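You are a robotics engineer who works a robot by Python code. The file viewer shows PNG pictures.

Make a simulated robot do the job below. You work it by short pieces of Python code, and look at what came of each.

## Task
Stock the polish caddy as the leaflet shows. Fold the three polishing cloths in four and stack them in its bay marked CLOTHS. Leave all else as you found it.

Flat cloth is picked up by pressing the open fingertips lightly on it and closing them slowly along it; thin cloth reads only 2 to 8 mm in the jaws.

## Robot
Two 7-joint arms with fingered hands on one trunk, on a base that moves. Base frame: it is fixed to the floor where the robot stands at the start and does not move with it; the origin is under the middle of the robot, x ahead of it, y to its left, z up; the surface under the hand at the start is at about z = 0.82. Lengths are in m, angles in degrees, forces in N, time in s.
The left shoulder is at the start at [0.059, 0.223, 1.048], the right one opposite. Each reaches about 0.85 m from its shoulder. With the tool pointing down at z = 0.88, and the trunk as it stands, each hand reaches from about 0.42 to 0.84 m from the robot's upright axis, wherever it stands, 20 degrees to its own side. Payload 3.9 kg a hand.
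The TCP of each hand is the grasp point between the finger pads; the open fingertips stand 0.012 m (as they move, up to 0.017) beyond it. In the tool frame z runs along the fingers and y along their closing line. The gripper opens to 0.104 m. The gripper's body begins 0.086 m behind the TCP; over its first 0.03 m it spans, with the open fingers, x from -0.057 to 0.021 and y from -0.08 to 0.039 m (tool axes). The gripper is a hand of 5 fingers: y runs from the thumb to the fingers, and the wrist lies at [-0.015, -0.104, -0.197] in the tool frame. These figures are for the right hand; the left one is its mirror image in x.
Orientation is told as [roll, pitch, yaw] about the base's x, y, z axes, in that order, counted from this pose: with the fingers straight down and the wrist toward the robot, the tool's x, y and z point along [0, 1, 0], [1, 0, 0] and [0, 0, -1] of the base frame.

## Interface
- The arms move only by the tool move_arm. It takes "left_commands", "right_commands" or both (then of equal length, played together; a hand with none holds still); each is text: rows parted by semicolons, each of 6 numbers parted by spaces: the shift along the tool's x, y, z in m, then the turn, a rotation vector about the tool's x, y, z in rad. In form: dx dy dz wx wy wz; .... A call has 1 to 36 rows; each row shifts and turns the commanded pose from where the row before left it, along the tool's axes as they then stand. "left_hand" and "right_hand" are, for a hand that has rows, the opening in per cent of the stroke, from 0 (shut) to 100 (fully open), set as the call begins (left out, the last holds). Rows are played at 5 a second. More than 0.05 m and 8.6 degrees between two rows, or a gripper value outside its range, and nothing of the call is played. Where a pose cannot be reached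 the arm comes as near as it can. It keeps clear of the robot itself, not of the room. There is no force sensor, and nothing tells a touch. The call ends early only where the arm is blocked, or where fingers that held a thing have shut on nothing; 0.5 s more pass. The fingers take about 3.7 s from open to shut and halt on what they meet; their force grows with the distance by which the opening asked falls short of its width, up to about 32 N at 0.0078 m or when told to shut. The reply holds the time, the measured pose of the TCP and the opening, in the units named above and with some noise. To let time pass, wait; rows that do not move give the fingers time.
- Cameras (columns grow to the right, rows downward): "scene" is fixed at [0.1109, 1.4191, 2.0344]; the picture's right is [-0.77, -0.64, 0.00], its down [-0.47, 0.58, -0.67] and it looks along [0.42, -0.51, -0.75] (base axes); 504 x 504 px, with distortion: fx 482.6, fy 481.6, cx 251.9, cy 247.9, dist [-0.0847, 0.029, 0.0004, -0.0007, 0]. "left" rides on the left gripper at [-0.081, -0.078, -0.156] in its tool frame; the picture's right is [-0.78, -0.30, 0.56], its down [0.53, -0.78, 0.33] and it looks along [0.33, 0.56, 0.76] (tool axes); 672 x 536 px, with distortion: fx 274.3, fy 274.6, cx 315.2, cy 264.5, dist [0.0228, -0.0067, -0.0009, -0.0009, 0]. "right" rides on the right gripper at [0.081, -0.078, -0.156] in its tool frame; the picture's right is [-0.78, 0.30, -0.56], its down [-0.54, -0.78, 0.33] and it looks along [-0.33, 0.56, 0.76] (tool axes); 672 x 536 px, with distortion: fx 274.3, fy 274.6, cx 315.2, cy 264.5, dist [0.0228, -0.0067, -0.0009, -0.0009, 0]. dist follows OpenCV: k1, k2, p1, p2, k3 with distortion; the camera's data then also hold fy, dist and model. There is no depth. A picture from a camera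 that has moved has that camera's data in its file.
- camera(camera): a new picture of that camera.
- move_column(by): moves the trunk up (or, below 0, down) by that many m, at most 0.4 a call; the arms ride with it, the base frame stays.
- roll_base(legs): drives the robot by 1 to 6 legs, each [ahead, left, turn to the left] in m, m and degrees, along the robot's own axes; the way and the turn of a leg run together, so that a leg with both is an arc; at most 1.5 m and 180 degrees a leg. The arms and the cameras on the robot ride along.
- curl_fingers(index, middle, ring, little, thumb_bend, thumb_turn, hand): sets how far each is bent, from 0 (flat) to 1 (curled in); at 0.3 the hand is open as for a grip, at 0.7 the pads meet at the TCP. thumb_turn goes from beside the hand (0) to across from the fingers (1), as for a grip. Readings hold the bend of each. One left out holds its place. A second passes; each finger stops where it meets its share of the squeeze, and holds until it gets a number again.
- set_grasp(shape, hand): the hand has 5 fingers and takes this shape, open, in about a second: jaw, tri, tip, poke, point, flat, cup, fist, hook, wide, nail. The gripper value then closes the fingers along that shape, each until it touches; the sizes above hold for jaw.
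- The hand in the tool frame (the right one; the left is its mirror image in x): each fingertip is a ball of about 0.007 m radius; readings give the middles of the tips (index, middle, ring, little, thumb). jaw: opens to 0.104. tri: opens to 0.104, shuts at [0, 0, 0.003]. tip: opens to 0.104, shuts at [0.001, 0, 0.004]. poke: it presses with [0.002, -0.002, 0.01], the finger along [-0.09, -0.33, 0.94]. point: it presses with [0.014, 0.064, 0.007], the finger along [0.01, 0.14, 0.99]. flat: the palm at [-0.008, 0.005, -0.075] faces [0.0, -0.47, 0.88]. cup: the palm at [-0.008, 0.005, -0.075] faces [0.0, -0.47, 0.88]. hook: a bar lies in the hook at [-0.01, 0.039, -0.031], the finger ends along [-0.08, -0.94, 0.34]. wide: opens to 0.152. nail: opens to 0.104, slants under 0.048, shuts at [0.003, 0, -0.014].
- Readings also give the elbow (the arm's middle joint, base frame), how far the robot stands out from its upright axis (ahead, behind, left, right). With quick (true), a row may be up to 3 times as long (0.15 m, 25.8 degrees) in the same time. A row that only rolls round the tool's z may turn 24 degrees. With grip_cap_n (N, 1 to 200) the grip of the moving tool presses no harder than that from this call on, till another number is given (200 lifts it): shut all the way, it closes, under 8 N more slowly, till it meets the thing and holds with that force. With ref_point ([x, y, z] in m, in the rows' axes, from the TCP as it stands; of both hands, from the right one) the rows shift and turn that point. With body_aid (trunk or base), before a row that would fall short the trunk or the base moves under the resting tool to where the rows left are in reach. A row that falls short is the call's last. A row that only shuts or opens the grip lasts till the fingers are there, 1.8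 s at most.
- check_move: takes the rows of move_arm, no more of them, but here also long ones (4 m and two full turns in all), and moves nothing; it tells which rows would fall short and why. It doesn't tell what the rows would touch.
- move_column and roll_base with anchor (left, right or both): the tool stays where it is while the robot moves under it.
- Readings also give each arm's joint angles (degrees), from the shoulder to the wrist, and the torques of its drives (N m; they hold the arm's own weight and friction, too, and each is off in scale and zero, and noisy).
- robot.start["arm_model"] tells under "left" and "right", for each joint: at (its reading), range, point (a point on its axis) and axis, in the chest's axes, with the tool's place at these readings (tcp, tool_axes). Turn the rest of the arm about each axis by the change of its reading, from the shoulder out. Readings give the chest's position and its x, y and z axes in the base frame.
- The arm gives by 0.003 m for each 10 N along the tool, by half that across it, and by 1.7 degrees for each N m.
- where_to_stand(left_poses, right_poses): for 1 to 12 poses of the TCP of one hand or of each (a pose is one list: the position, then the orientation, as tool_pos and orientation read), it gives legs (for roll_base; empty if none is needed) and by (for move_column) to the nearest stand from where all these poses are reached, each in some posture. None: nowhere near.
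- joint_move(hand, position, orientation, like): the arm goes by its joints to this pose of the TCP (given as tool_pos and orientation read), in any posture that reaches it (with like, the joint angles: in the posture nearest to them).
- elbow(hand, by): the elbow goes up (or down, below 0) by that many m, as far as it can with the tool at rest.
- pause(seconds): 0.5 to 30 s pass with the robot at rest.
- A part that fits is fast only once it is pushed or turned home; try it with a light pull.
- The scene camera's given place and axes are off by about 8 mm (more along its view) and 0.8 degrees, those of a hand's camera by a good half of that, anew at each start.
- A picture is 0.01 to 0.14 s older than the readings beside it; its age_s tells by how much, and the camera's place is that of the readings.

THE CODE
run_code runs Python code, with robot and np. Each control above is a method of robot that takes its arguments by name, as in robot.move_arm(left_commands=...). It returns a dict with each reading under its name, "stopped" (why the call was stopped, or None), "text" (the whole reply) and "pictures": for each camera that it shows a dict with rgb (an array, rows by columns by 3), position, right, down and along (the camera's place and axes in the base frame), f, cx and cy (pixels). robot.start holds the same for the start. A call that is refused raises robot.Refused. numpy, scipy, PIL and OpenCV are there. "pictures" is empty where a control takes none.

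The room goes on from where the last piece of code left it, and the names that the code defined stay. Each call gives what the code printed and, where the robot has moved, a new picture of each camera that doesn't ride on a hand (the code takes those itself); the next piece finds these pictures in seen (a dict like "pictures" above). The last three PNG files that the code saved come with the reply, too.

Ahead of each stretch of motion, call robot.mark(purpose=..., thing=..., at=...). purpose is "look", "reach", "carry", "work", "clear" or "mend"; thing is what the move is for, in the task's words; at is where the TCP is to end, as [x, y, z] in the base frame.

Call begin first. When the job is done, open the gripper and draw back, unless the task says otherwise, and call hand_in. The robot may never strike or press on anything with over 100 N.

Request:
begin()

```text
The code runs in /workdir/runs/start0.
time_s: 0.0
left_tool_pos: [0.383, 0.5872, 1.0719]
left_orientation: [0.0, 0.1, 0.0]
left_finger_gap: 0.1036
left_shape: jaw
left_bend: [0.3, 0.3, 0.3, 0.3, 0.3, 0.97]
left_fingertips: [[-0.0058, 0.058, 0.0029], [0.0117, 0.0593, 0.004], [0.0283, 0.0606, 0.0004], [0.0427, 0.0565, -0.0189], [-0.0004, -0.0591, 0.0016]]
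left_joint angles: [64.2, 95.8, -15.5, 85.7, 95.3, -92.3, -5.9]
left_joint torques: [5.71, 9.29, 5.17, -0.21, 0.13, 0.77, -0.22]
left_elbow: [0.047, 0.55, 1.08]
right_tool_pos: [0.5816, -0.1817, 1.0682]
right_orientation: [0.0, 0.1, 0.0]
right_finger_gap: 0.1037
right_shape: jaw
right_bend: [0.3, 0.3, 0.3, 0.3, 0.3, 0.97]
right_fingertips: [[0.0063, 0.0577, 0.0034], [-0.0115, 0.0589, 0.0044], [-0.0281, 0.0588, -0.0005], [-0.0434, 0.0569, -0.0189], [-0.0005, -0.0588, 0.0014]]
right_joint angles: [106.2, 35.4, -58.2, 90.7, -114.9, 102.0, -134.3]
right_joint torques: [14.6, -0.24, 7.07, -1.37, -0.52, -0.73, 0.0]
right_elbow: [0.333, -0.399, 1.09]
trunk travel left (down, up): [-0.173, 0.219]
robot x, y, heading: [-0.0027, -0.0005, -0.1]
stands out: [0.66, 0.42, 0.65, 0.48]
chest position: [0.0206, 0.0016, 1.0544]
chest axes: [[0.9853, -0.0003, -0.1711], [0.0, 1.0, -0.0015], [0.1711, 0.0015, 0.9853]]
at 0 s; pictures: scene
```

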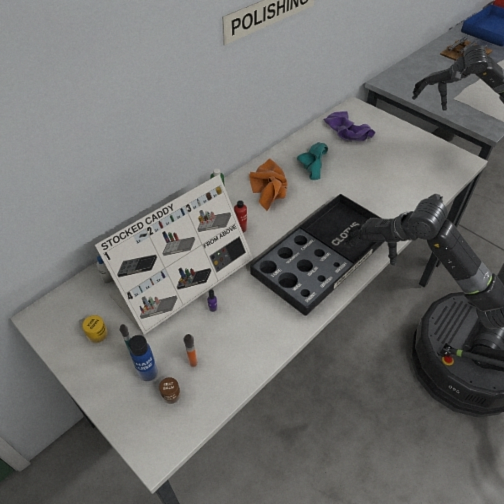

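```python
from PIL import Image
import cv2, json
print(robot.start.keys())
P={}
for c in ['scene','left','right']:
    r=robot.camera(camera=c)
    p=r['pictures'][c]; P[c]=p
    print(c,{k:(v if k!='rgb' else v.shape) for k,v in p.items()})
    im=Image.fromarray(p['rgb'])
    s=3 if c=='scene' else 2
    im.resize((im.width*s,im.height*s),Image.LANCZOS).save(c+'.png')
print(robot.start['arm_model'])
print(robot.start['text'])
```

```text
dict_keys(['stopped', 'text', 'time_s', 'left_tool_pos', 'left_orientation', 'left_finger_gap', 'left_shape', 'left_bend', 'left_fingertips', 'left_joint angles', 'left_joint torques', 'left_elbow', 'right_tool_pos', 'right_orientation', 'right_finger_gap', 'right_shape', 'right_bend', 'right_fingertips', 'right_joint angles', 'right_joint torques', 'right_elbow', 'trunk travel left (down, up)', 'robot x, y, heading', 'stands out', 'chest position', 'chest axes', 'pictures', 'arm_model'])
scene {'position': array([0.1109, 1.4191, 2.0344]), 'right': array([-0.7717, -0.636 ,  0.    ]), 'down': array([-0.474 ,  0.5752, -0.6667]), 'along': array([ 0.424 , -0.5145, -0.7453]), 'f': 482.6, 'cx': 251.9, 'cy': 247.9, 'fy': 481.6, 'dist': array([-0.0847,  0.029 ,  0.0004, -0.0007,  0.    ]), 'model': 'radial', 'age_s': 0.086, 'rgb': (504, 504, 3)}
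left {'position': array([0.3055, 0.5073, 1.227 ]), 'right': array([-0.2957, -0.7761, -0.557 ]), 'down': array([-0.7775,  0.5344, -0.3317]), 'along': array([ 0.555 ,  0.335 , -0.7614]), 'f': 274.3, 'cx': 315.2, 'cy': 264.5, 'fy': 274.6, 'dist': array([ 0.0228, -0.0067, -0.0009, -0.0009,  0.    ]), 'model': 'radial', 'age_s': 0.047, 'rgb': (536, 672, 3)}
right {'position': array([ 0.5036, -0.1002,  1.2239]), 'right': array([ 0.2973, -0.7757,  0.5566]), 'down': array([-0.7767, -0.5356, -0.3316]), 'along': array([ 0.5554, -0.3337, -0.7618]), 'f': 274.3, 'cx': 315.2, 'cy': 264.5, 'fy': 274.6, 'dist': array([ 0.0228, -0.0067, -0.0009, -0.0009,  0.    ]), 'model': 'radial', 'age_s': 0.028, 'rgb': (536, 672, 3)}
{'left': {'at': [64.18, 95.8, -15.54, 85.67, 95.29, -92.32, -5.9], 'range': [[-66.0, 170.0], [-23.0, 147.0], [-147.0, 147.0], [2.0, 144.0], [-164.0, 164.0], [-115.0, 115.0], [-172.0, 172.0]], 'point': [[0.0385, 0.1519, 0.0007], [0.0385, 0.2214, 0.0008], [0.0295, 0.3192, 0.0052], [0.0218, 0.5479, 0.0307], [0.0819, 0.5774, 0.1034], [0.2155, 0.5982, 0.2583], [0.2556, 0.5984, 0.2207]], 'axis': [[0.0003, -1.0, -0.0015], [0.4344, -0.0012, 0.9007], [0.0912, -0.9948, -0.0454], [0.747, 0.0985, -0.6575], [-0.6498, -0.1011, -0.7533], [0.0712, -0.9949, 0.072], [-0.7298, -0.0027, 0.6836]], 'slides': [False, False, False, False, False, False, False], 'tcp': [0.3522, 0.5839, 0.0818], 'tool_axes': [[-0.0009, 1.0, 0.003], [0.9852, 0.0003, 0.1715], [0.1715, 0.0032, -0.9852]]}, 'right': {'at': [106.22, 35.38, -58.17, 90.74, -114.88, 102.04, -134.26], 'range': [[-66.0, 170.0], [-23.0, 147.0], [-147.0, 147.0], [2.0, 144.0], [-164.0, 164.0], [-115.0, 115.0], [-172.0, 172.0]], 'point': [[0.0386, -0.1551, 0.0002], [0.0386, -0.2247, 0.0001], [0.1156, -0.2816, 0.0225], [0.3015, -0.4005, 0.0877],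 [0.3477, -0.3443, 0.1545], [0.4122, -0.2005, 0.2866], [0.4523, -0.2004, 0.249]], 'axis': [[0.0003, -1.0, -0.0015], [0.2805, 0.0015, -0.9599], [0.7828, -0.5791, 0.2278], [-0.5313, -0.4312, 0.7292], [0.3139, 0.6993, 0.6422], [-0.4904, 0.6986, -0.521], [0.7297, 0.0022, -0.6838]], 'slides': [False, False, False, False, False, False, False], 'tcp': [0.5489, -0.185, 0.1102], 'tool_axes': [[-0.0009, 1.0, 0.0023], [0.9852, 0.0005, 0.1712], [0.1712, 0.0024, -0.9852]]}}
time_s: 0.0
left_tool_pos: [0.383, 0.5872, 1.0719]
left_orientation: [0.0, 0.1, 0.0]
left_finger_gap: 0.1036
left_shape: jaw
left_bend: [0.3, 0.3, 0.3, 0.3, 0.3, 0.97]
left_fingertips: [[-0.0058, 0.058, 0.0029], [0.0117, 0.0593, 0.004], [0.0283, 0.0606, 0.0004], [0.0427, 0.0565, -0.0189], [-0.0004, -0.0591, 0.0016]]
left_joint angles: [64.2, 95.8, -15.5, 85.7, 95.3, -92.3, -5.9]
left_joint torques: [5.71, 9.29, 5.17, -0.21, 0.13, 0.77, -0.22]
left_elbow: [0.047, 0.55, 1.08]
right_tool_pos: [0.5816, -0.1817, 1.0682]
right_orientation: [0.0, 0.1, 0.0]
right_finger_gap: 0.1037
right_shape: jaw
right_bend: [0.3, 0.3, 0.3, 0.3, 0.3, 0.97]
right_fingertips: [[0.0063, 0.0577, 0.0034], [-0.0115, 0.0589, 0.0044], [-0.0281, 0.0588, -0.0005], [-0.0434, 0.0569, -0.0189], [-0.0005, -0.0588, 0.0014]]
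right_joint angles: [106.2, 35.4, -58.2, 90.7, -114.9, 102.0, -134.3]
right_joint torques: [14.6, -0.24, 7.07, -1.37, -0.52, -0.73, 0.0]
right_elbow: [0.333, -0.399, 1.09]
trunk travel left (down, up): [-0.173, 0.219]
robot x, y, heading: [-0.0027, -0.0005, -0.1]
stands out: [0.66, 0.42, 0.65, 0.48]
chest position: [0.0206, 0.0016, 1.0544]
chest axes: [[0.9853, -0.0003, -0.1711], [0.0, 1.0, -0.0015], [0.1711, 0.0015, 0.9853]]
at 0 s; pictures: scene.png, left.png, right.png
```

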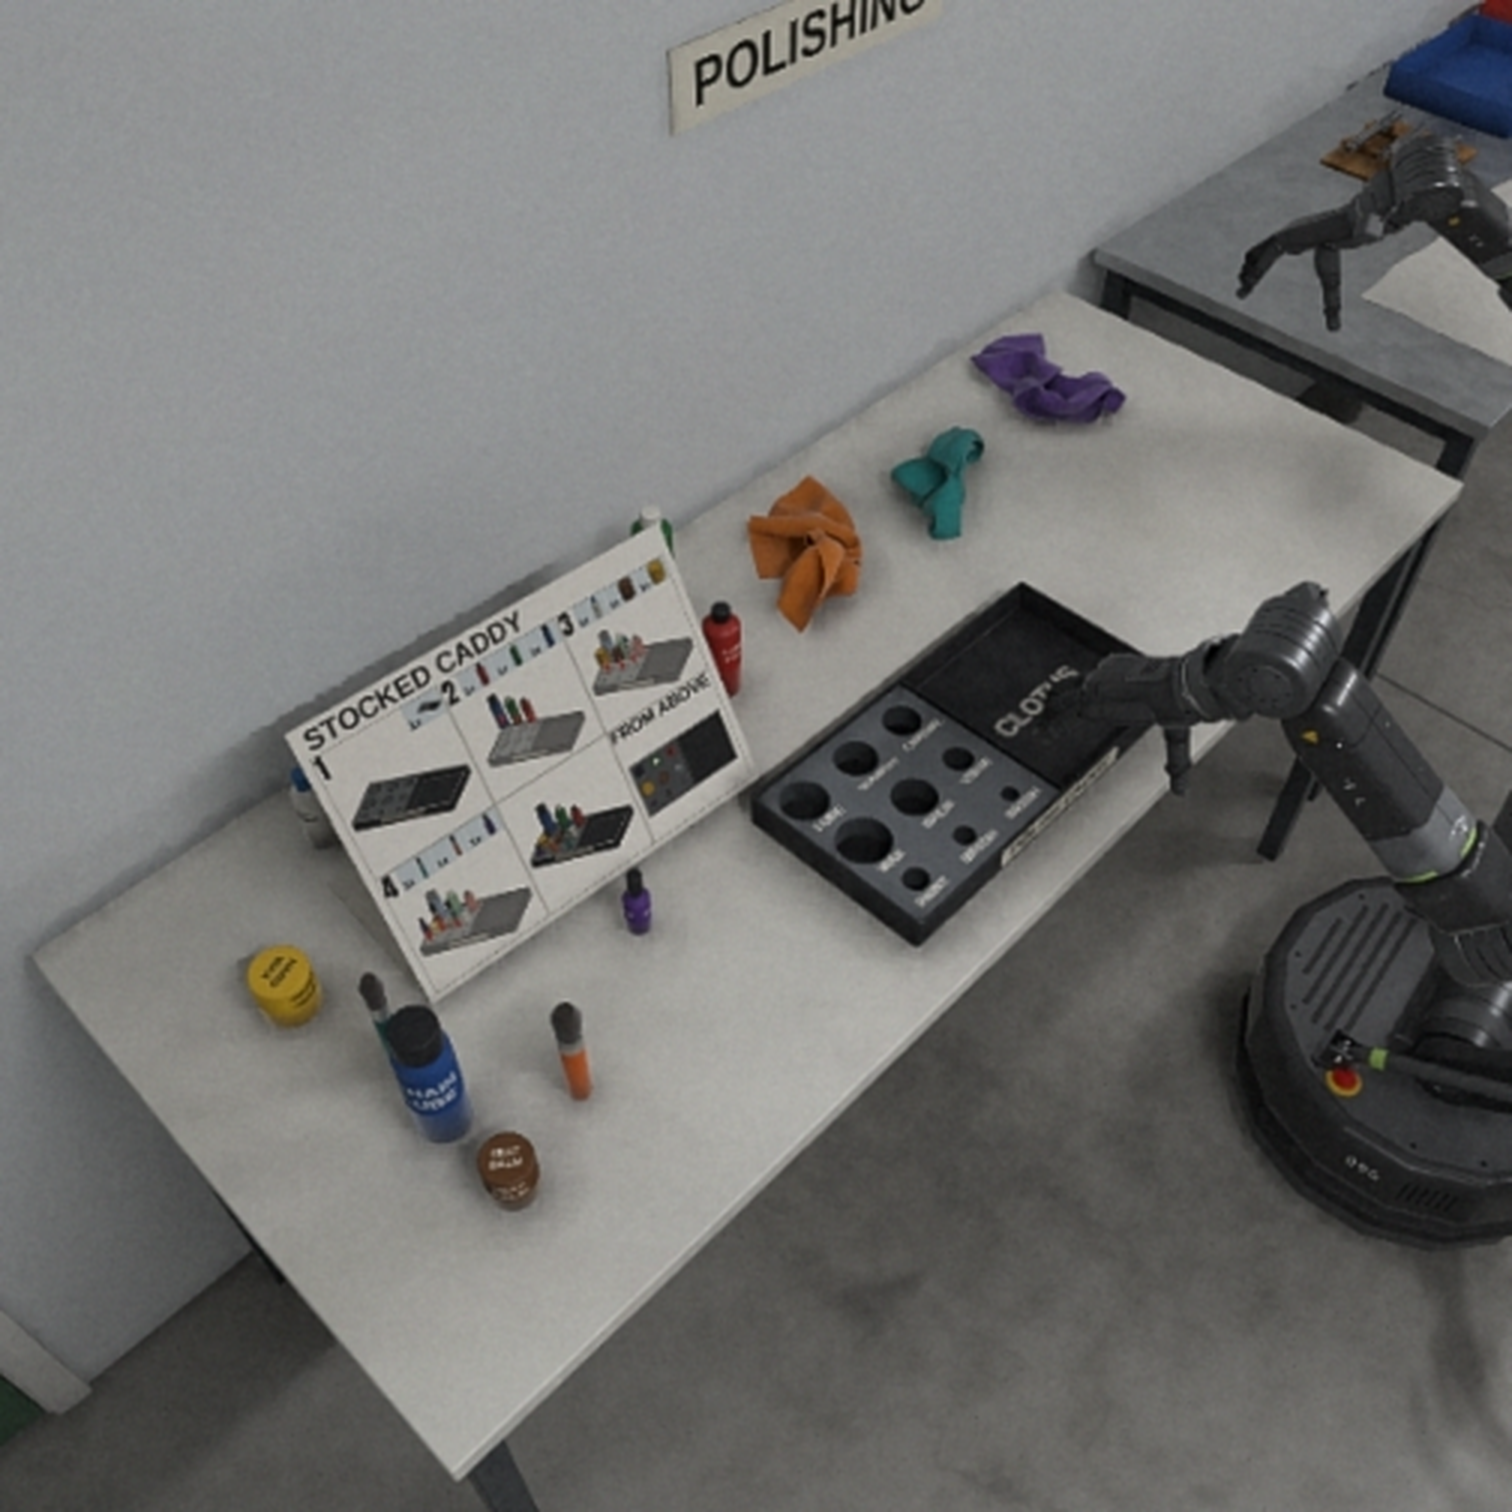

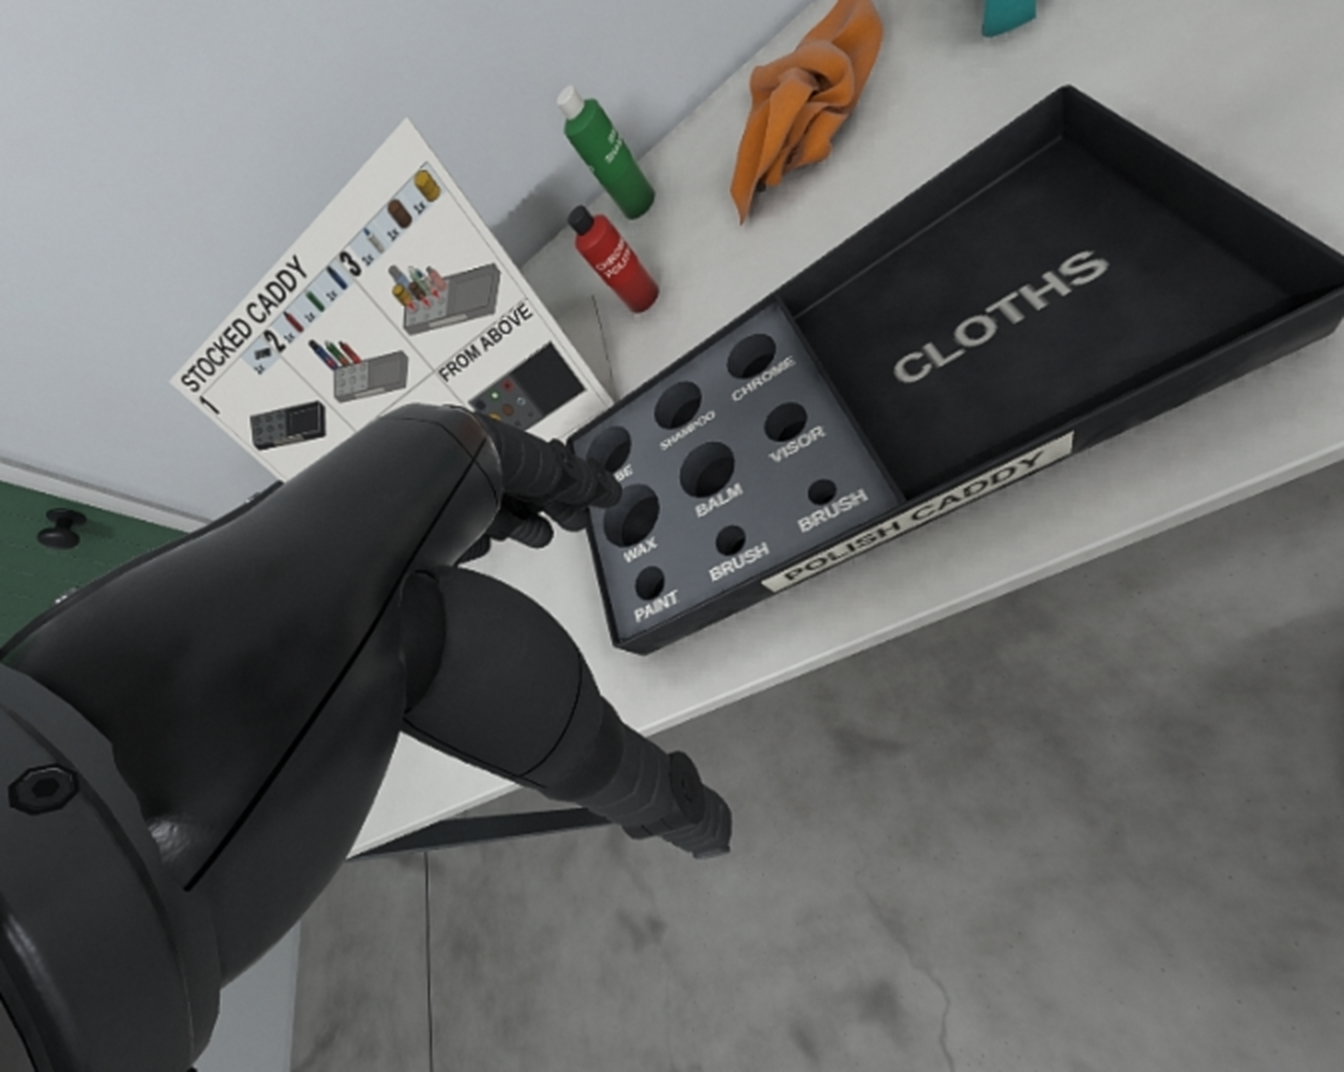

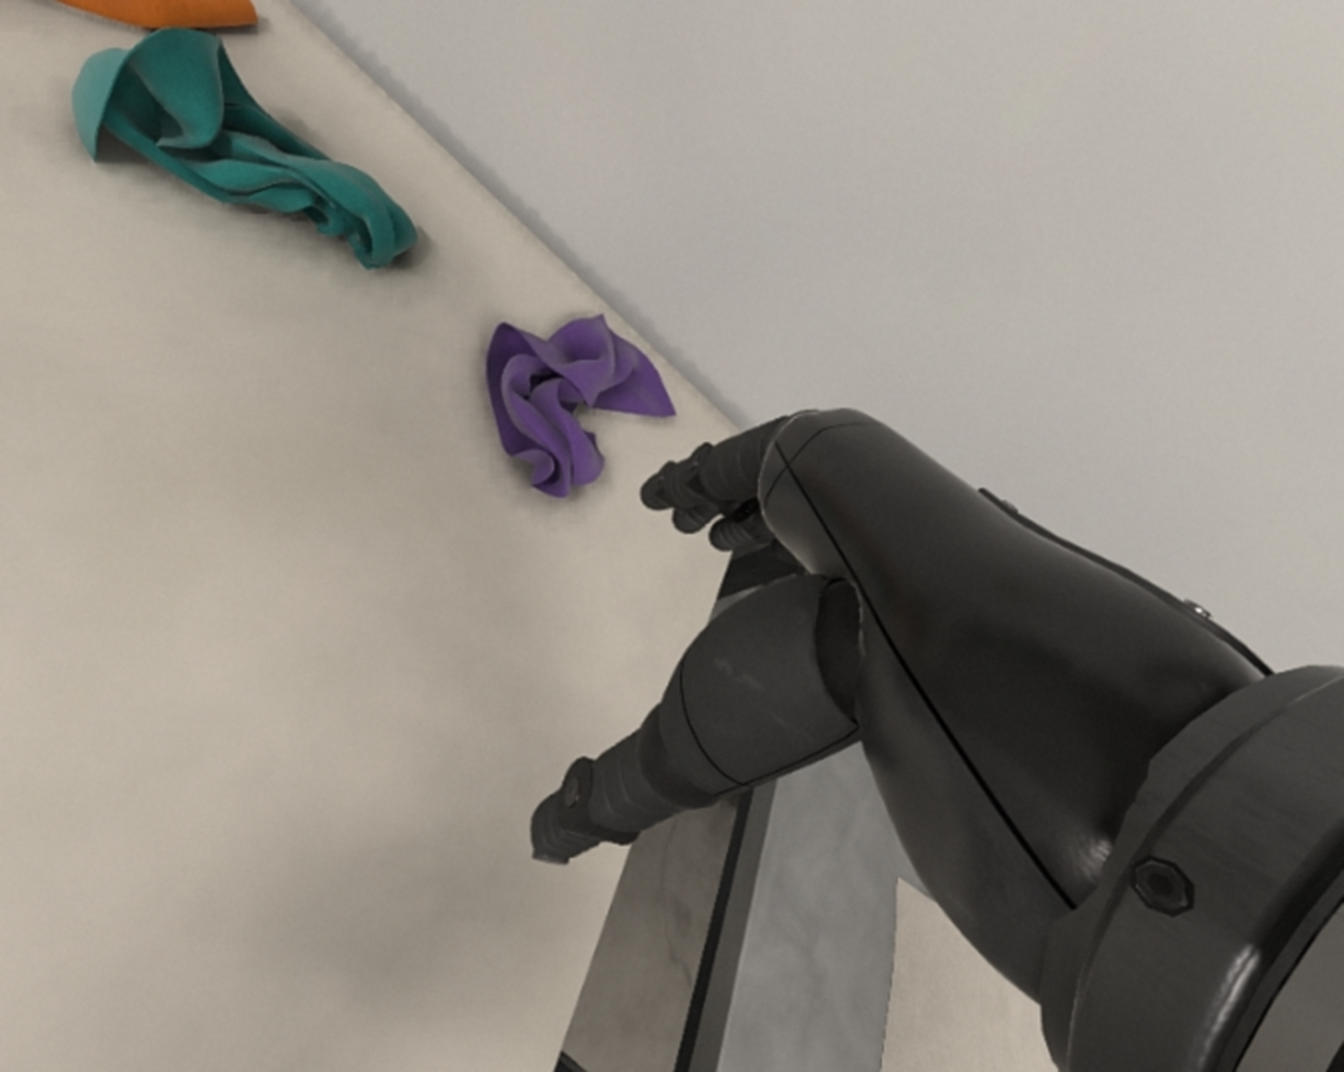

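```python
import time
def grab(c,n=1):
    acc=None
    for i in range(n):
        p=robot.camera(camera=c)['pictures'][c]
        acc=p['rgb'].astype(float) if acc is None else acc+p['rgb']
    p=dict(p); p['rgb']=np.clip(acc/n+.5,0,255).astype(np.uint8); p['f32']=(acc/n).astype(np.float32)
    return p
def Kof(p): return np.array([[p['f'],0,p['cx']],[0,p['fy'],p['cy']],[0,0,1.]])
def Rof(p):
    R=np.array([p['right'],p['down'],p['along']]); u,s,v=np.linalg.svd(R); return u@v
def ray(p,uv):
    uv=np.array(uv,float).reshape(-1,1,2)
    n=cv2.undistortPointsIter(uv,Kof(p),np.array(p['dist']),None,None,(3,50,1e-9)).reshape(-1,2)
    d=np.c_[n,np.ones(len(n))]@Rof(p)
    return d/np.linalg.norm(d,axis=1,keepdims=True)
def onz(p,uv,z):
    d=ray(p,uv); o=np.array(p['position'])
    X=o+d*((np.array(z)-o[2])/d[:,2])[:,None]
    return X[0] if np.ndim(uv)==1 else X
def proj(p,X):
    X=np.array(X,float); one=X.ndim==1; X=X.reshape(-1,3)
    c=(X-p['position'])@Rof(p).T
    z=np.maximum(c[:,2],1e-3)
    x=c[:,0]/z;y=c[:,1]/z;r2=x*x+y*y
    k1,k2,p1,p2,k3=p['dist']; r2c=np.minimum(r2,3.5)
    g=1+k1*r2c+k2*r2c*r2c
    u=p['f']*(x*g+2*p1*x*y+p2*(r2+2*x*x))+p['cx']; v=p['fy']*(y*g+p1*(r2+2*y*y)+2*p2*x*y)+p['cy']
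    o=np.c_[u,v]; o[c[:,2]<=1e-3]=-1e4
    return o[0] if one else o
def tri(obs):
    A=np.zeros((3,3));b=np.zeros(3)
    for p,uv in obs:
        d=ray(p,uv)[0];M=np.eye(3)-np.outer(d,d);A+=M;b+=M@p['position']
    X=np.linalg.solve(A,b)
    return X,[np.round(proj(p,X)-uv,1) for p,uv in obs]
def crop(p,x0,y0,x1,y1,s,name=None,step=10,grid=True,gain=1.0):
    a=np.clip(p['rgb'].astype(float)*gain,0,255).astype(np.uint8)
    M=np.array([[s,0,(-x0+.0)*s],[0,s,(-y0+.0)*s]],float)
    im=cv2.warpAffine(a,M,(int((x1-x0)*s),int((y1-y0)*s)),flags=cv2.INTER_CUBIC)
    if grid:
        for x in range(int(np.ceil(x0/step))*step,int(x1),step):
            X=int((x-x0)*s); cv2.line(im,(X,0),(X,8),(255,255,0),1); cv2.putText(im,str(x),(X-12,20),0,.38,(255,255,0),1)
            for y in range(int(np.ceil(y0/step))*step,int(y1),step):
                cv2.circle(im,(X,int((y-y0)*s)),1,(255,255,0),-1)
        for y in range(int(np.ceil(y0/step))*step,int(y1),step):
            Y=int((y-y0)*s); cv2.line(im,(0,Y),(8,Y),(255,255,0),1); cv2.putText(im,str(y),(10,Y+4),0,.38,(255,255,0),1)
    if name: Image.fromarray(im).save(name)
    return im
def topview(p,z,x0,x1,y0,y1,res=0.001,name=None,step=0.05,gain=1.0,grid=True):
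    xs=np.arange(x1,x0,-res); ys=np.arange(y1,y0,-res)
    Y,X=np.meshgrid(ys,xs)
    uv=proj(p,np.c_[X.ravel(),Y.ravel(),np.full(X.size,z)]).astype(np.float32)
    a=np.clip(p['rgb'].astype(float)*gain,0,255).astype(np.uint8)
    im=cv2.remap(a,uv[:,0].reshape(X.shape),uv[:,1].reshape(X.shape),cv2.INTER_CUBIC)
    if grid:
        for x in np.arange(np.ceil(x0/step)*step,x1,step):
            r=int(round((x1-x)/res)); cv2.putText(im,'%.2f'%x,(2,r+4),0,.4,(255,255,0),1)
            for y in np.arange(np.ceil(y0/step)*step,y1,step):
                c=int(round((y1-y)/res)); cv2.drawMarker(im,(c,r),(255,255,0),cv2.MARKER_CROSS,5,1)
        for y in np.arange(np.ceil(y0/step)*step,y1,step):
            c=int(round((y1-y)/res)); cv2.putText(im,'%.2f'%y,(c-16,12),0,.4,(255,255,0),1)
    if name: Image.fromarray(im).save(name)
    return im
def rect(p,quad,W,H,name=None):
    n=cv2.undistortPointsIter(np.array(quad,float).reshape(-1,1,2),Kof(p),np.array(p['dist']),None,None,(3,50,1e-9)).reshape(-1,2)
    Hm=cv2.getPerspectiveTransform(np.float32([[0,0],[W,0],[W,H],[0,H]]),np.float32(n))
    u,v=np.meshgrid(np.arange(W),np.arange(H)); q=np.c_[u.ravel(),v.ravel(),np.ones(u.size)]@Hm.T; q/=q[:,2:]
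    uv=proj(p,q@Rof(p)+p['position']).astype(np.float32)
    im=cv2.remap(p['rgb'],uv[:,0].reshape(H,W),uv[:,1].reshape(H,W),cv2.INTER_LANCZOS4)
    if name: Image.fromarray(im).save(name)
    return im
S0=grab('scene',10);L0=grab('left',10);R0=grab('right',6)
rect(S0,[[94.5,245],[219,174.5],[252,257],[145,333]],1500,1060,'a.png')
crop(L0,80,50,310,250,6,'b.png',grid=False)
topview(S0,0.82,0.3,1.2,-0.5,1.4,0.00125,'c.png',step=0.1)
```

```text
at 0 s; pictures: a.png, b.png, c.png
```

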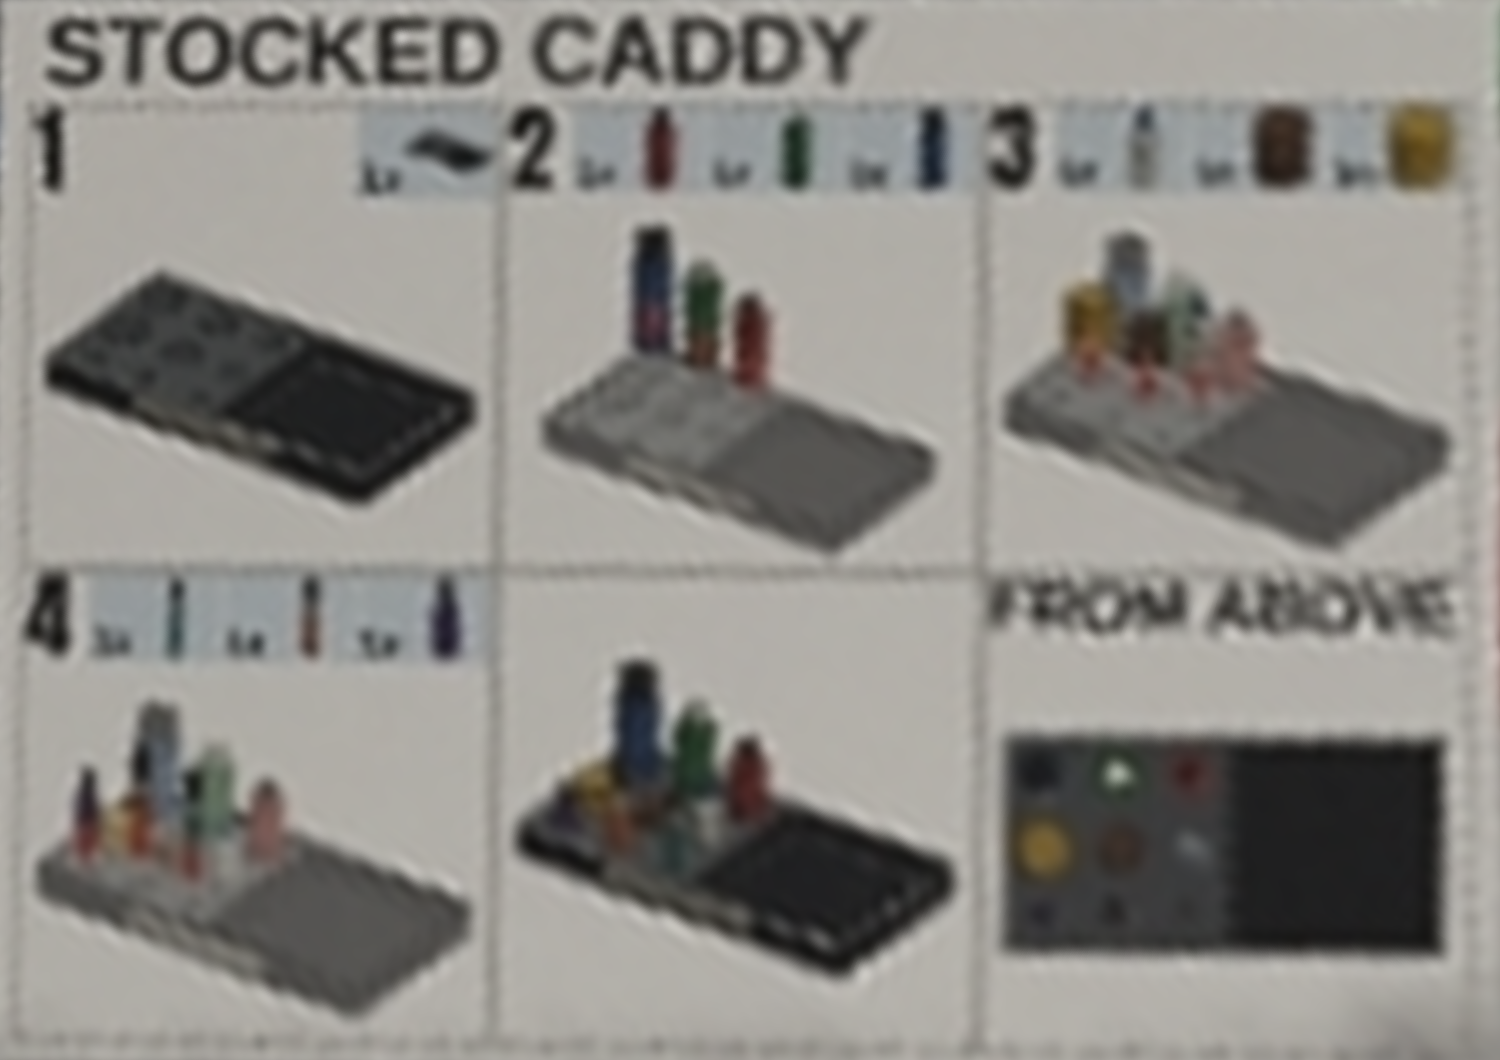

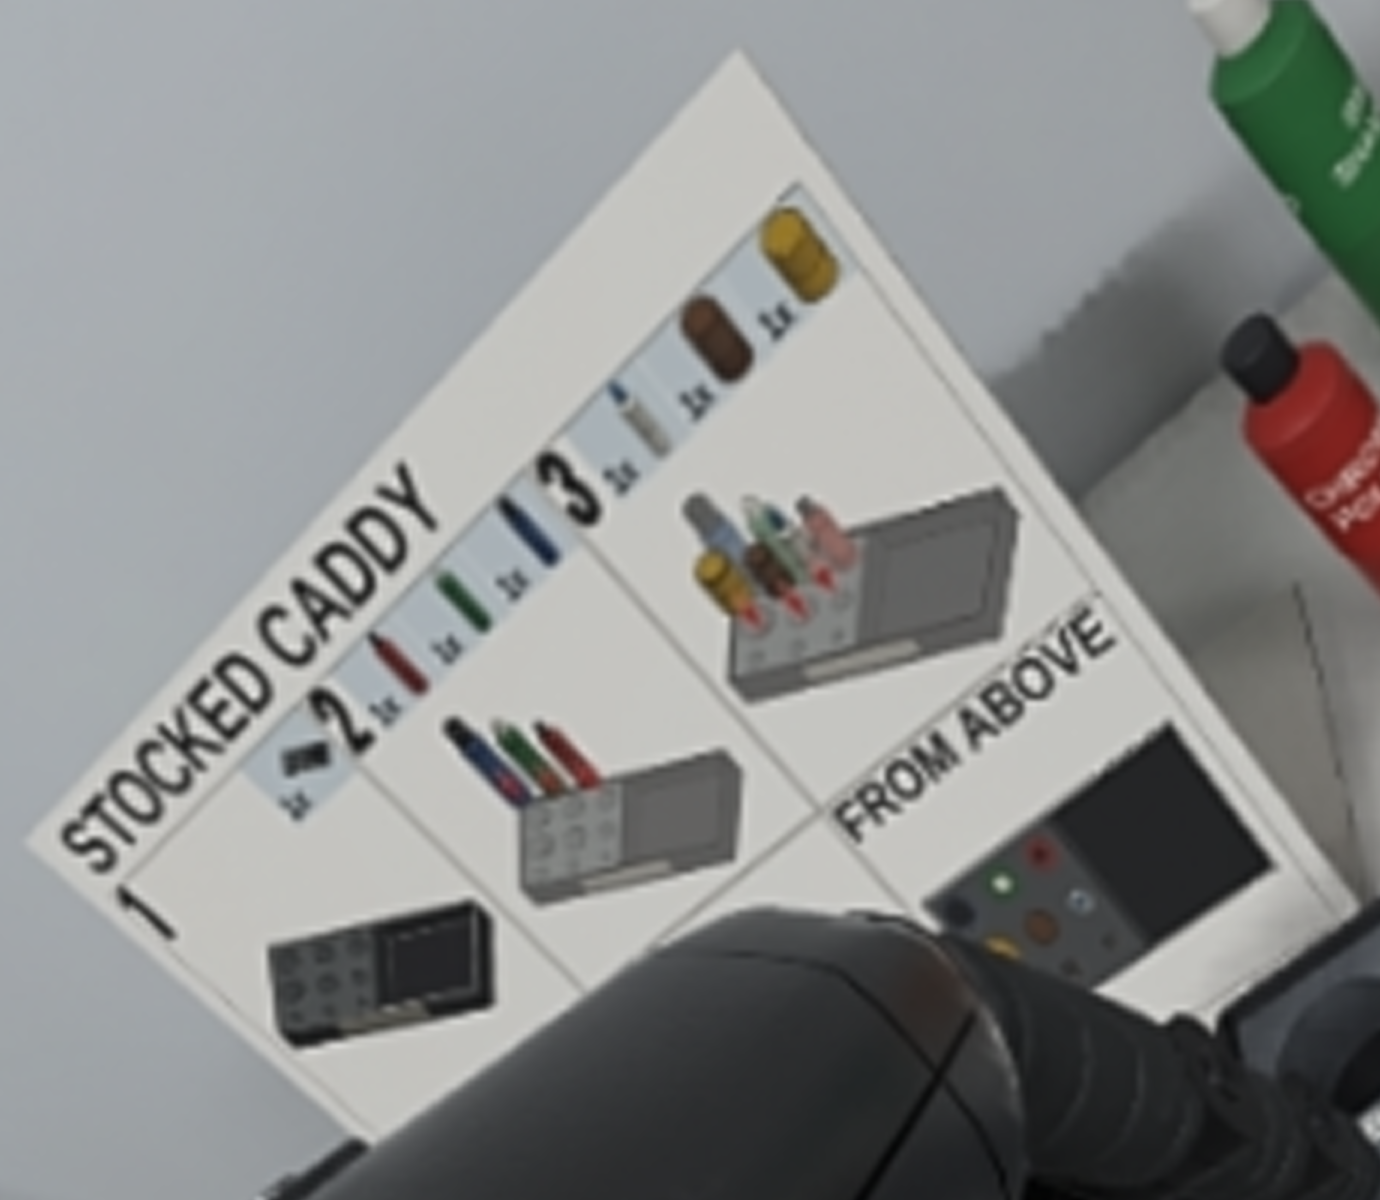

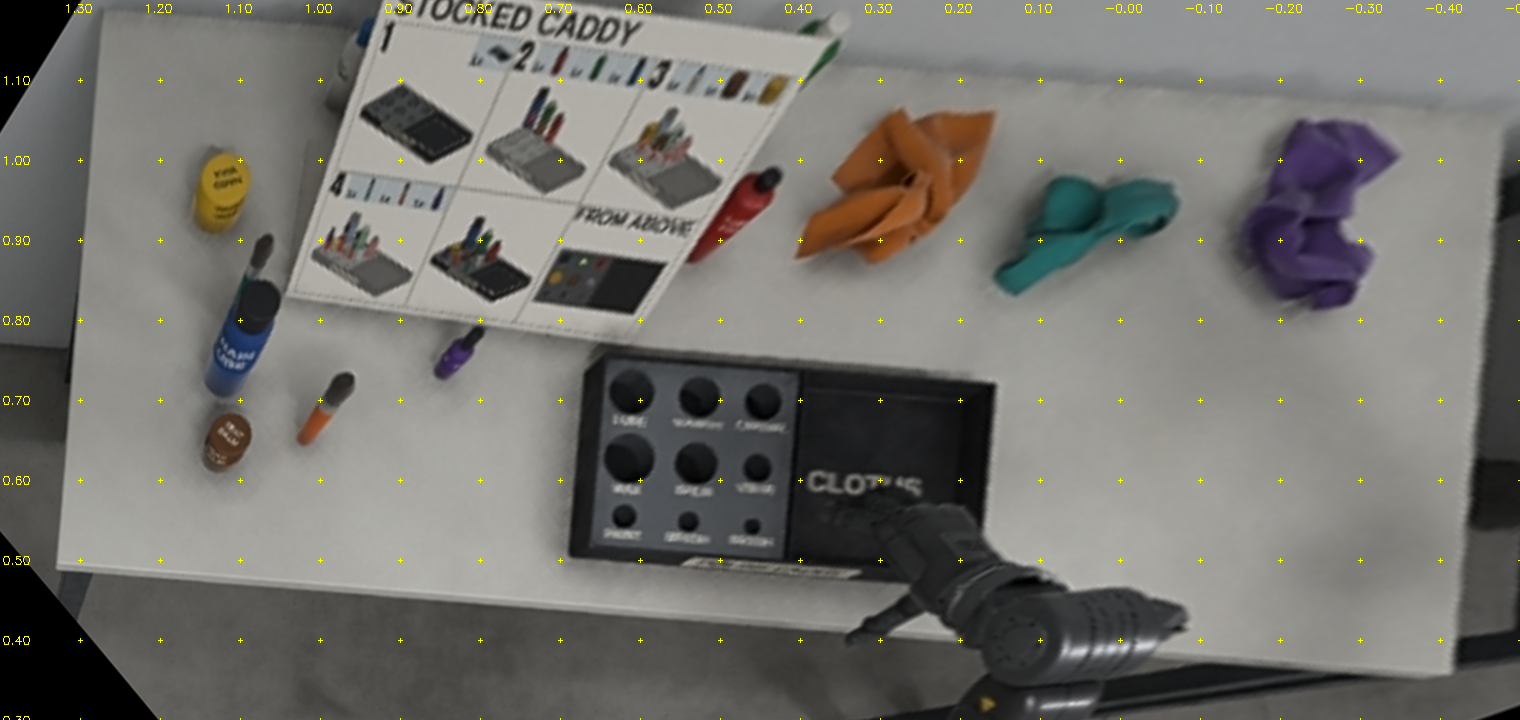

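```python
crop(S0,70,230,230,410,8,'a.png',gain=1.2)
crop(S0,195,150,375,325,8,'b.png',gain=1.4)
crop(L0,270,30,480,340,5,'c.png',gain=1.4)
```

```text
at 0 s; pictures: a.png, b.png, c.png
```

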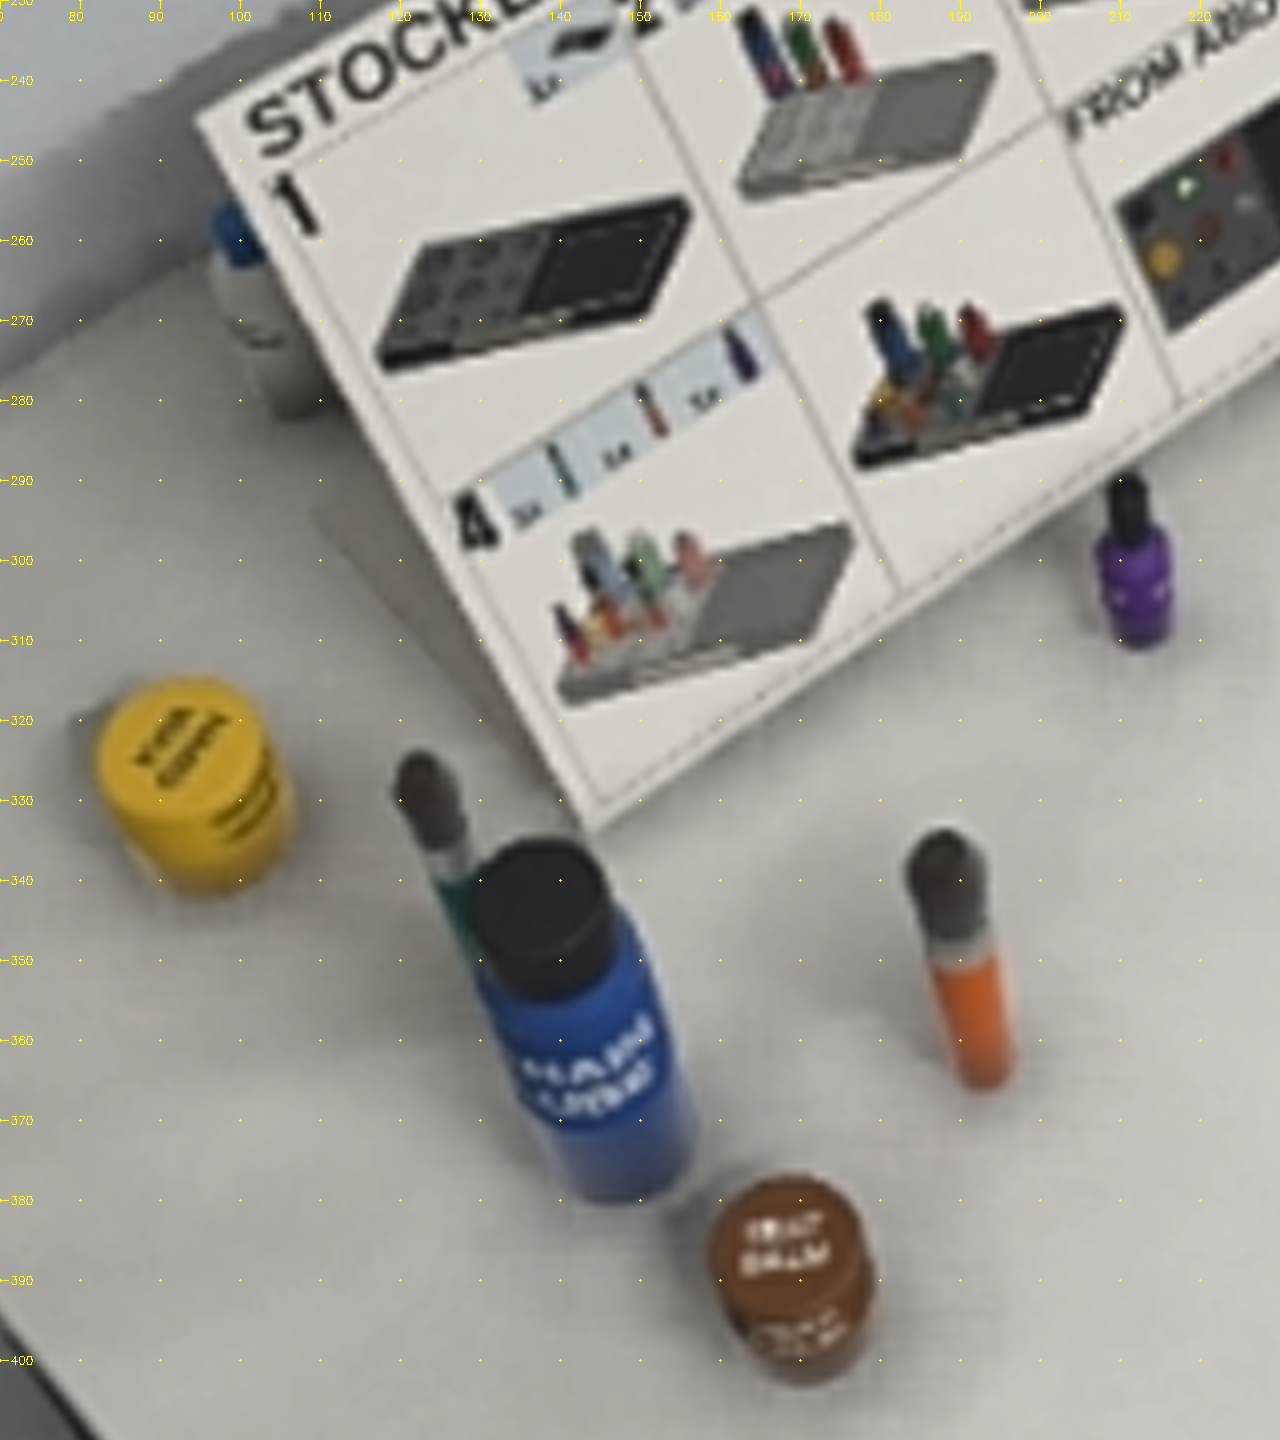

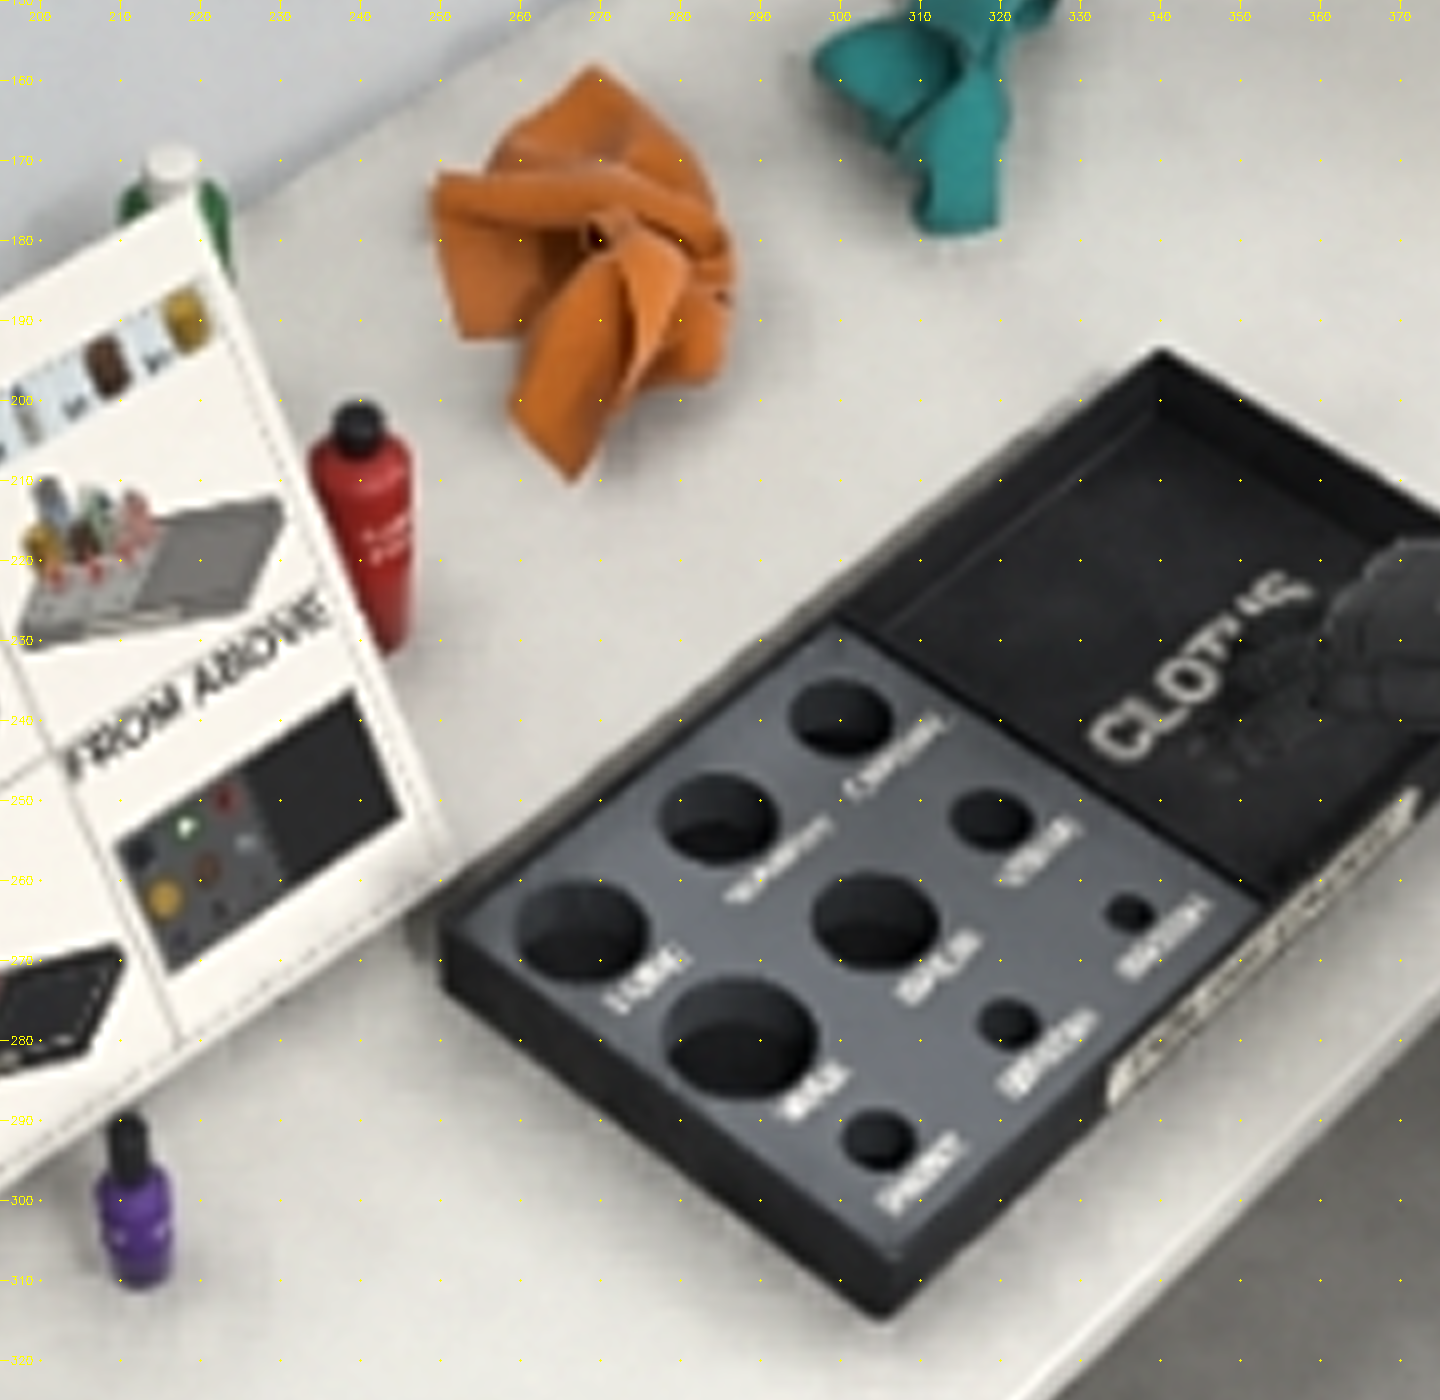

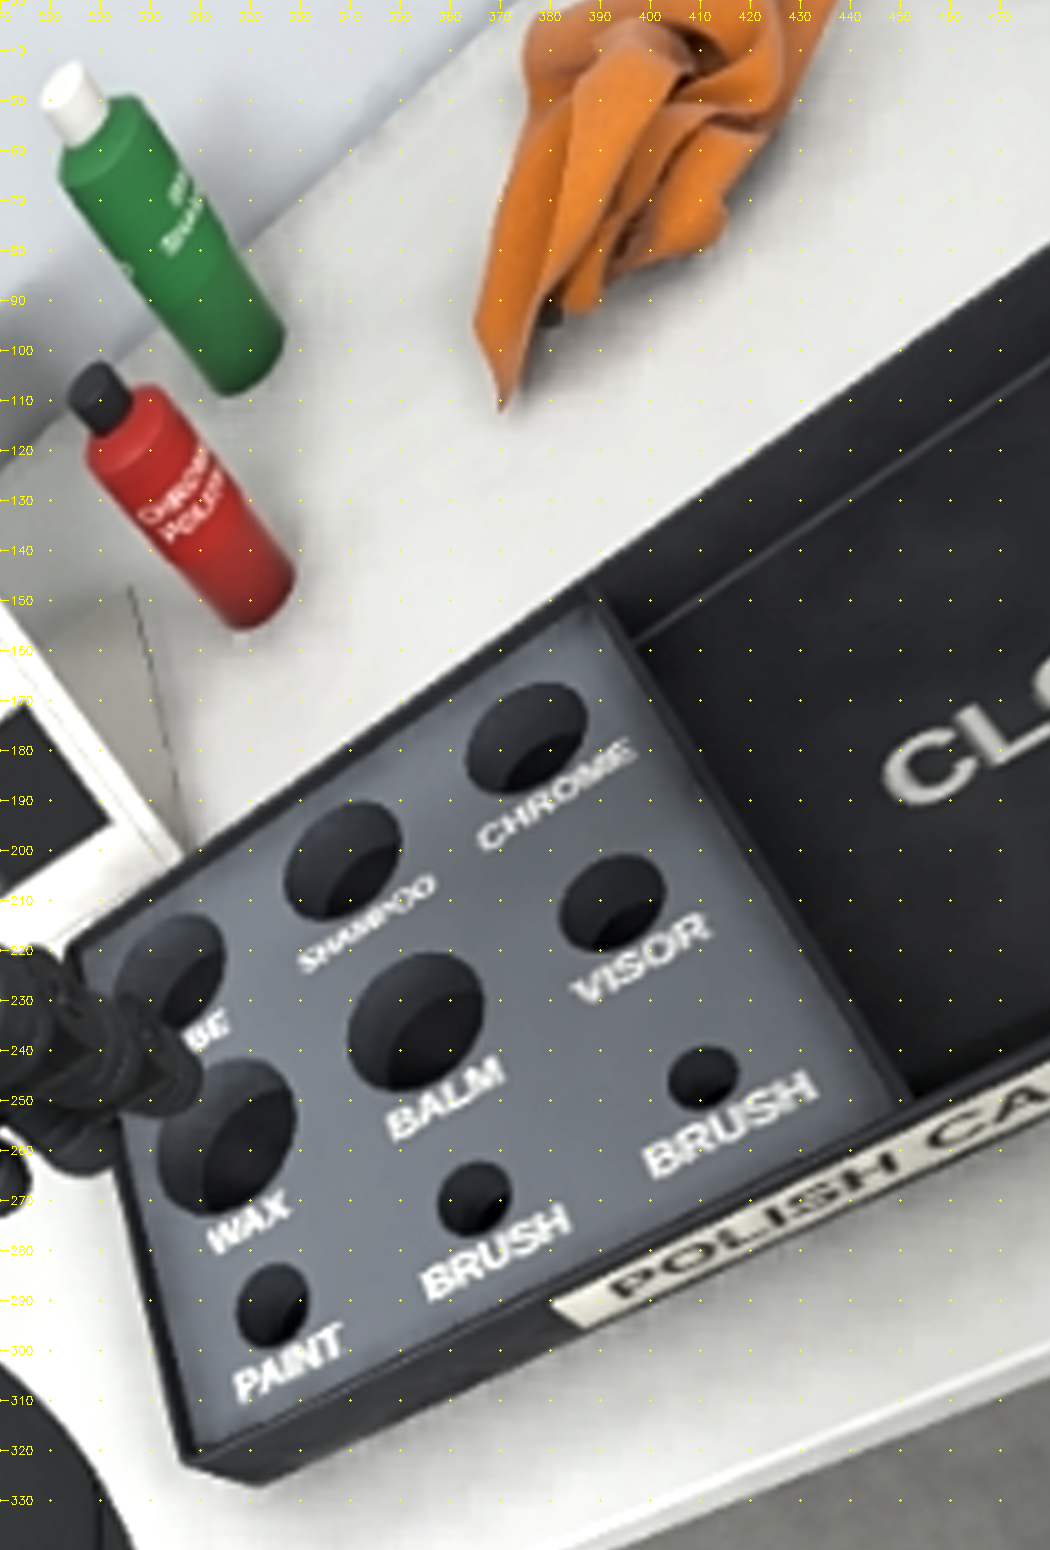

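```python
np.set_printoptions(precision=4,suppress=True,linewidth=160)
sb=lambda x,y:(195+x/8,150+y/8); sa=lambda x,y:(70+x/8,230+y/8); lc=lambda x,y:(270+x/5,30+y/5)
pairs={'chrome':(sb(841,717),lc(527,738)),'shampoo':(sb(719,819),lc(343,861)),'balm':(sb(875,921),lc(416,1022)),'visor':(sb(991,820),lc(612,903)),
'wax':(sb(741,1038),lc(227,1137)),'paint':(sb(879,1140),lc(273,1305)),'brushO':(sb(1008,1025),lc(474,1199)),'brushT':(sb(1130,913),lc(703,1078)),
'cadFLbot':(sb(881,1322),lc(258,1487)),'cadBRtop':(sb(1162,347),(534,42.5)),'redtop':(sb(358,419),lc(93,386)),'greentop':(sb(172,160),lc(62,86)),
'leafTR':(sb(191,195),(80+738/6,50+48/6)),'leafTL':(sa(195,120),(80+25/6,50+842/6)),'orangetip':(sb(573,485),lc(501,413)),'leafBR':(sb(459,860),lc(186,862))}
for k,(a,b) in pairs.items():
    X,e=tri([(S0,a),(L0,b)]); print(k,X,e)
for k,uv in {'wax_top':sa(182,749),'wax_bot':sa(218,830),'lube_top':sa(540,900),'lube_bot':sa(622,1135),'balm_top':sa(788,1245),'balm_bot':sa(803,1315),'obr_bot':sa(983,1066),'paint_bot':sa(1138,620),'visor_bot':sa(300,380),'red_bot':sb(372,620),'leafBL':sa(593,833),'stand':sa(312,513)}.items():
    print(k,onz(S0,uv,0.82))
print(onz(L0,lc(245,585),0.82),onz(L0,lc(235,352),0.82),onz(L0,lc(130,585),0.82))
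for uv in [(11,320),(152.5,491),(487.5,161.5),(353,96.5)]: print(onz(S0,uv,0.82))
topview(L0,0.82,0.35,1.15,-0.1,0.9,0.001,'a.png')
topview(R0,0.82,0.35,1.15,-0.5,0.5,0.001,'b.png')
```

```text
chrome [0.6594 0.5002 0.8716] [array([1.2, 4.2]), array([-1.7, -8.7])]
shampoo [0.6644 0.5755 0.8723] [array([1.4, 4.1]), array([-1.9, -7.6])]
balm [0.5842 0.5793 0.8752] [array([1.9, 3.8]), array([-2.5, -7.8])]
visor [0.5784 0.5084 0.8759] [array([1.8, 3.9]), array([-2.5, -8.6])]
wax [0.5907 0.6572 0.8739] [array([2. , 3.8]), array([-2.5, -7. ])]
paint [0.5218 0.6628 0.8766] [array([2.4, 3.3]), array([-2.8, -7. ])]
brushO [0.5146 0.5887 0.8782] [array([2.3, 3.3]), array([-3.1, -7.6])]
brushT [0.5071 0.5157 0.8817] [array([2.3, 3.4]), array([-3.6, -8.6])]
cadFLbot [0.4853 0.7066 0.8431] [array([2.7, 3. ]), array([-2.8, -6.6])]
cadBRtop [0.6894 0.2175 0.8608] [array([-0.5,  4.1]), array([  4. , -13.4])]
redtop [0.8719 0.558  0.9529] [array([-0. ,  4.2]), array([-1.2, -8.1])]
greentop [1.0238 0.5048 0.9764] [array([-0.6,  4. ]), array([-0.9, -8.4])]
leafTR [0.9001 0.6196 1.0978] [array([-0.5,  3.8]), array([-2.2, -8.7])]
leafTL [0.9568 1.0382 1.0991] [array([0.5, 4.3]), array([-2.5, -5. ])]
orangetip [0.8543 0.4335 0.8326] [array([0.2, 4.2]), array([-0.4, -8.2])]
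leafBR [0.7456 0.6402 0.8449] [array([1.2, 4.1]), array([-1.7, -6.5])]
wax_top [0.9752 1.1177 0.82  ]
wax_bot [0.9367 1.1314 0.82  ]
lube_top [0.8231 1.0746 0.82  ]
lube_bot [0.7309 1.1193 0.82  ]
balm_top [0.6572 1.1112 0.82  ]
balm_bot [0.635  1.1257 0.82  ]
obr_bot [0.6535 1.0199 0.82  ]
paint_bot [0.7398 0.8458 0.82  ]
visor_bot [1.0793 0.9756 0.82  ]
red_bot [0.8912 0.5297 0.82  ]
leafBL [0.8294 1.0431 0.82  ]
stand [1.0233 1.0154 0.82  ]
[0.8771 0.57   0.82  ] [1.0309 0.5167 0.82  ] [0.94   0.6203 0.82  ]
[1.1786 1.2721 0.82  ]
[0.4917 1.326  0.82  ]
[ 0.3556 -0.4094  0.82  ]
[ 1.0475 -0.4776  0.82  ]
at 0 s; pictures: a.png, b.png
```

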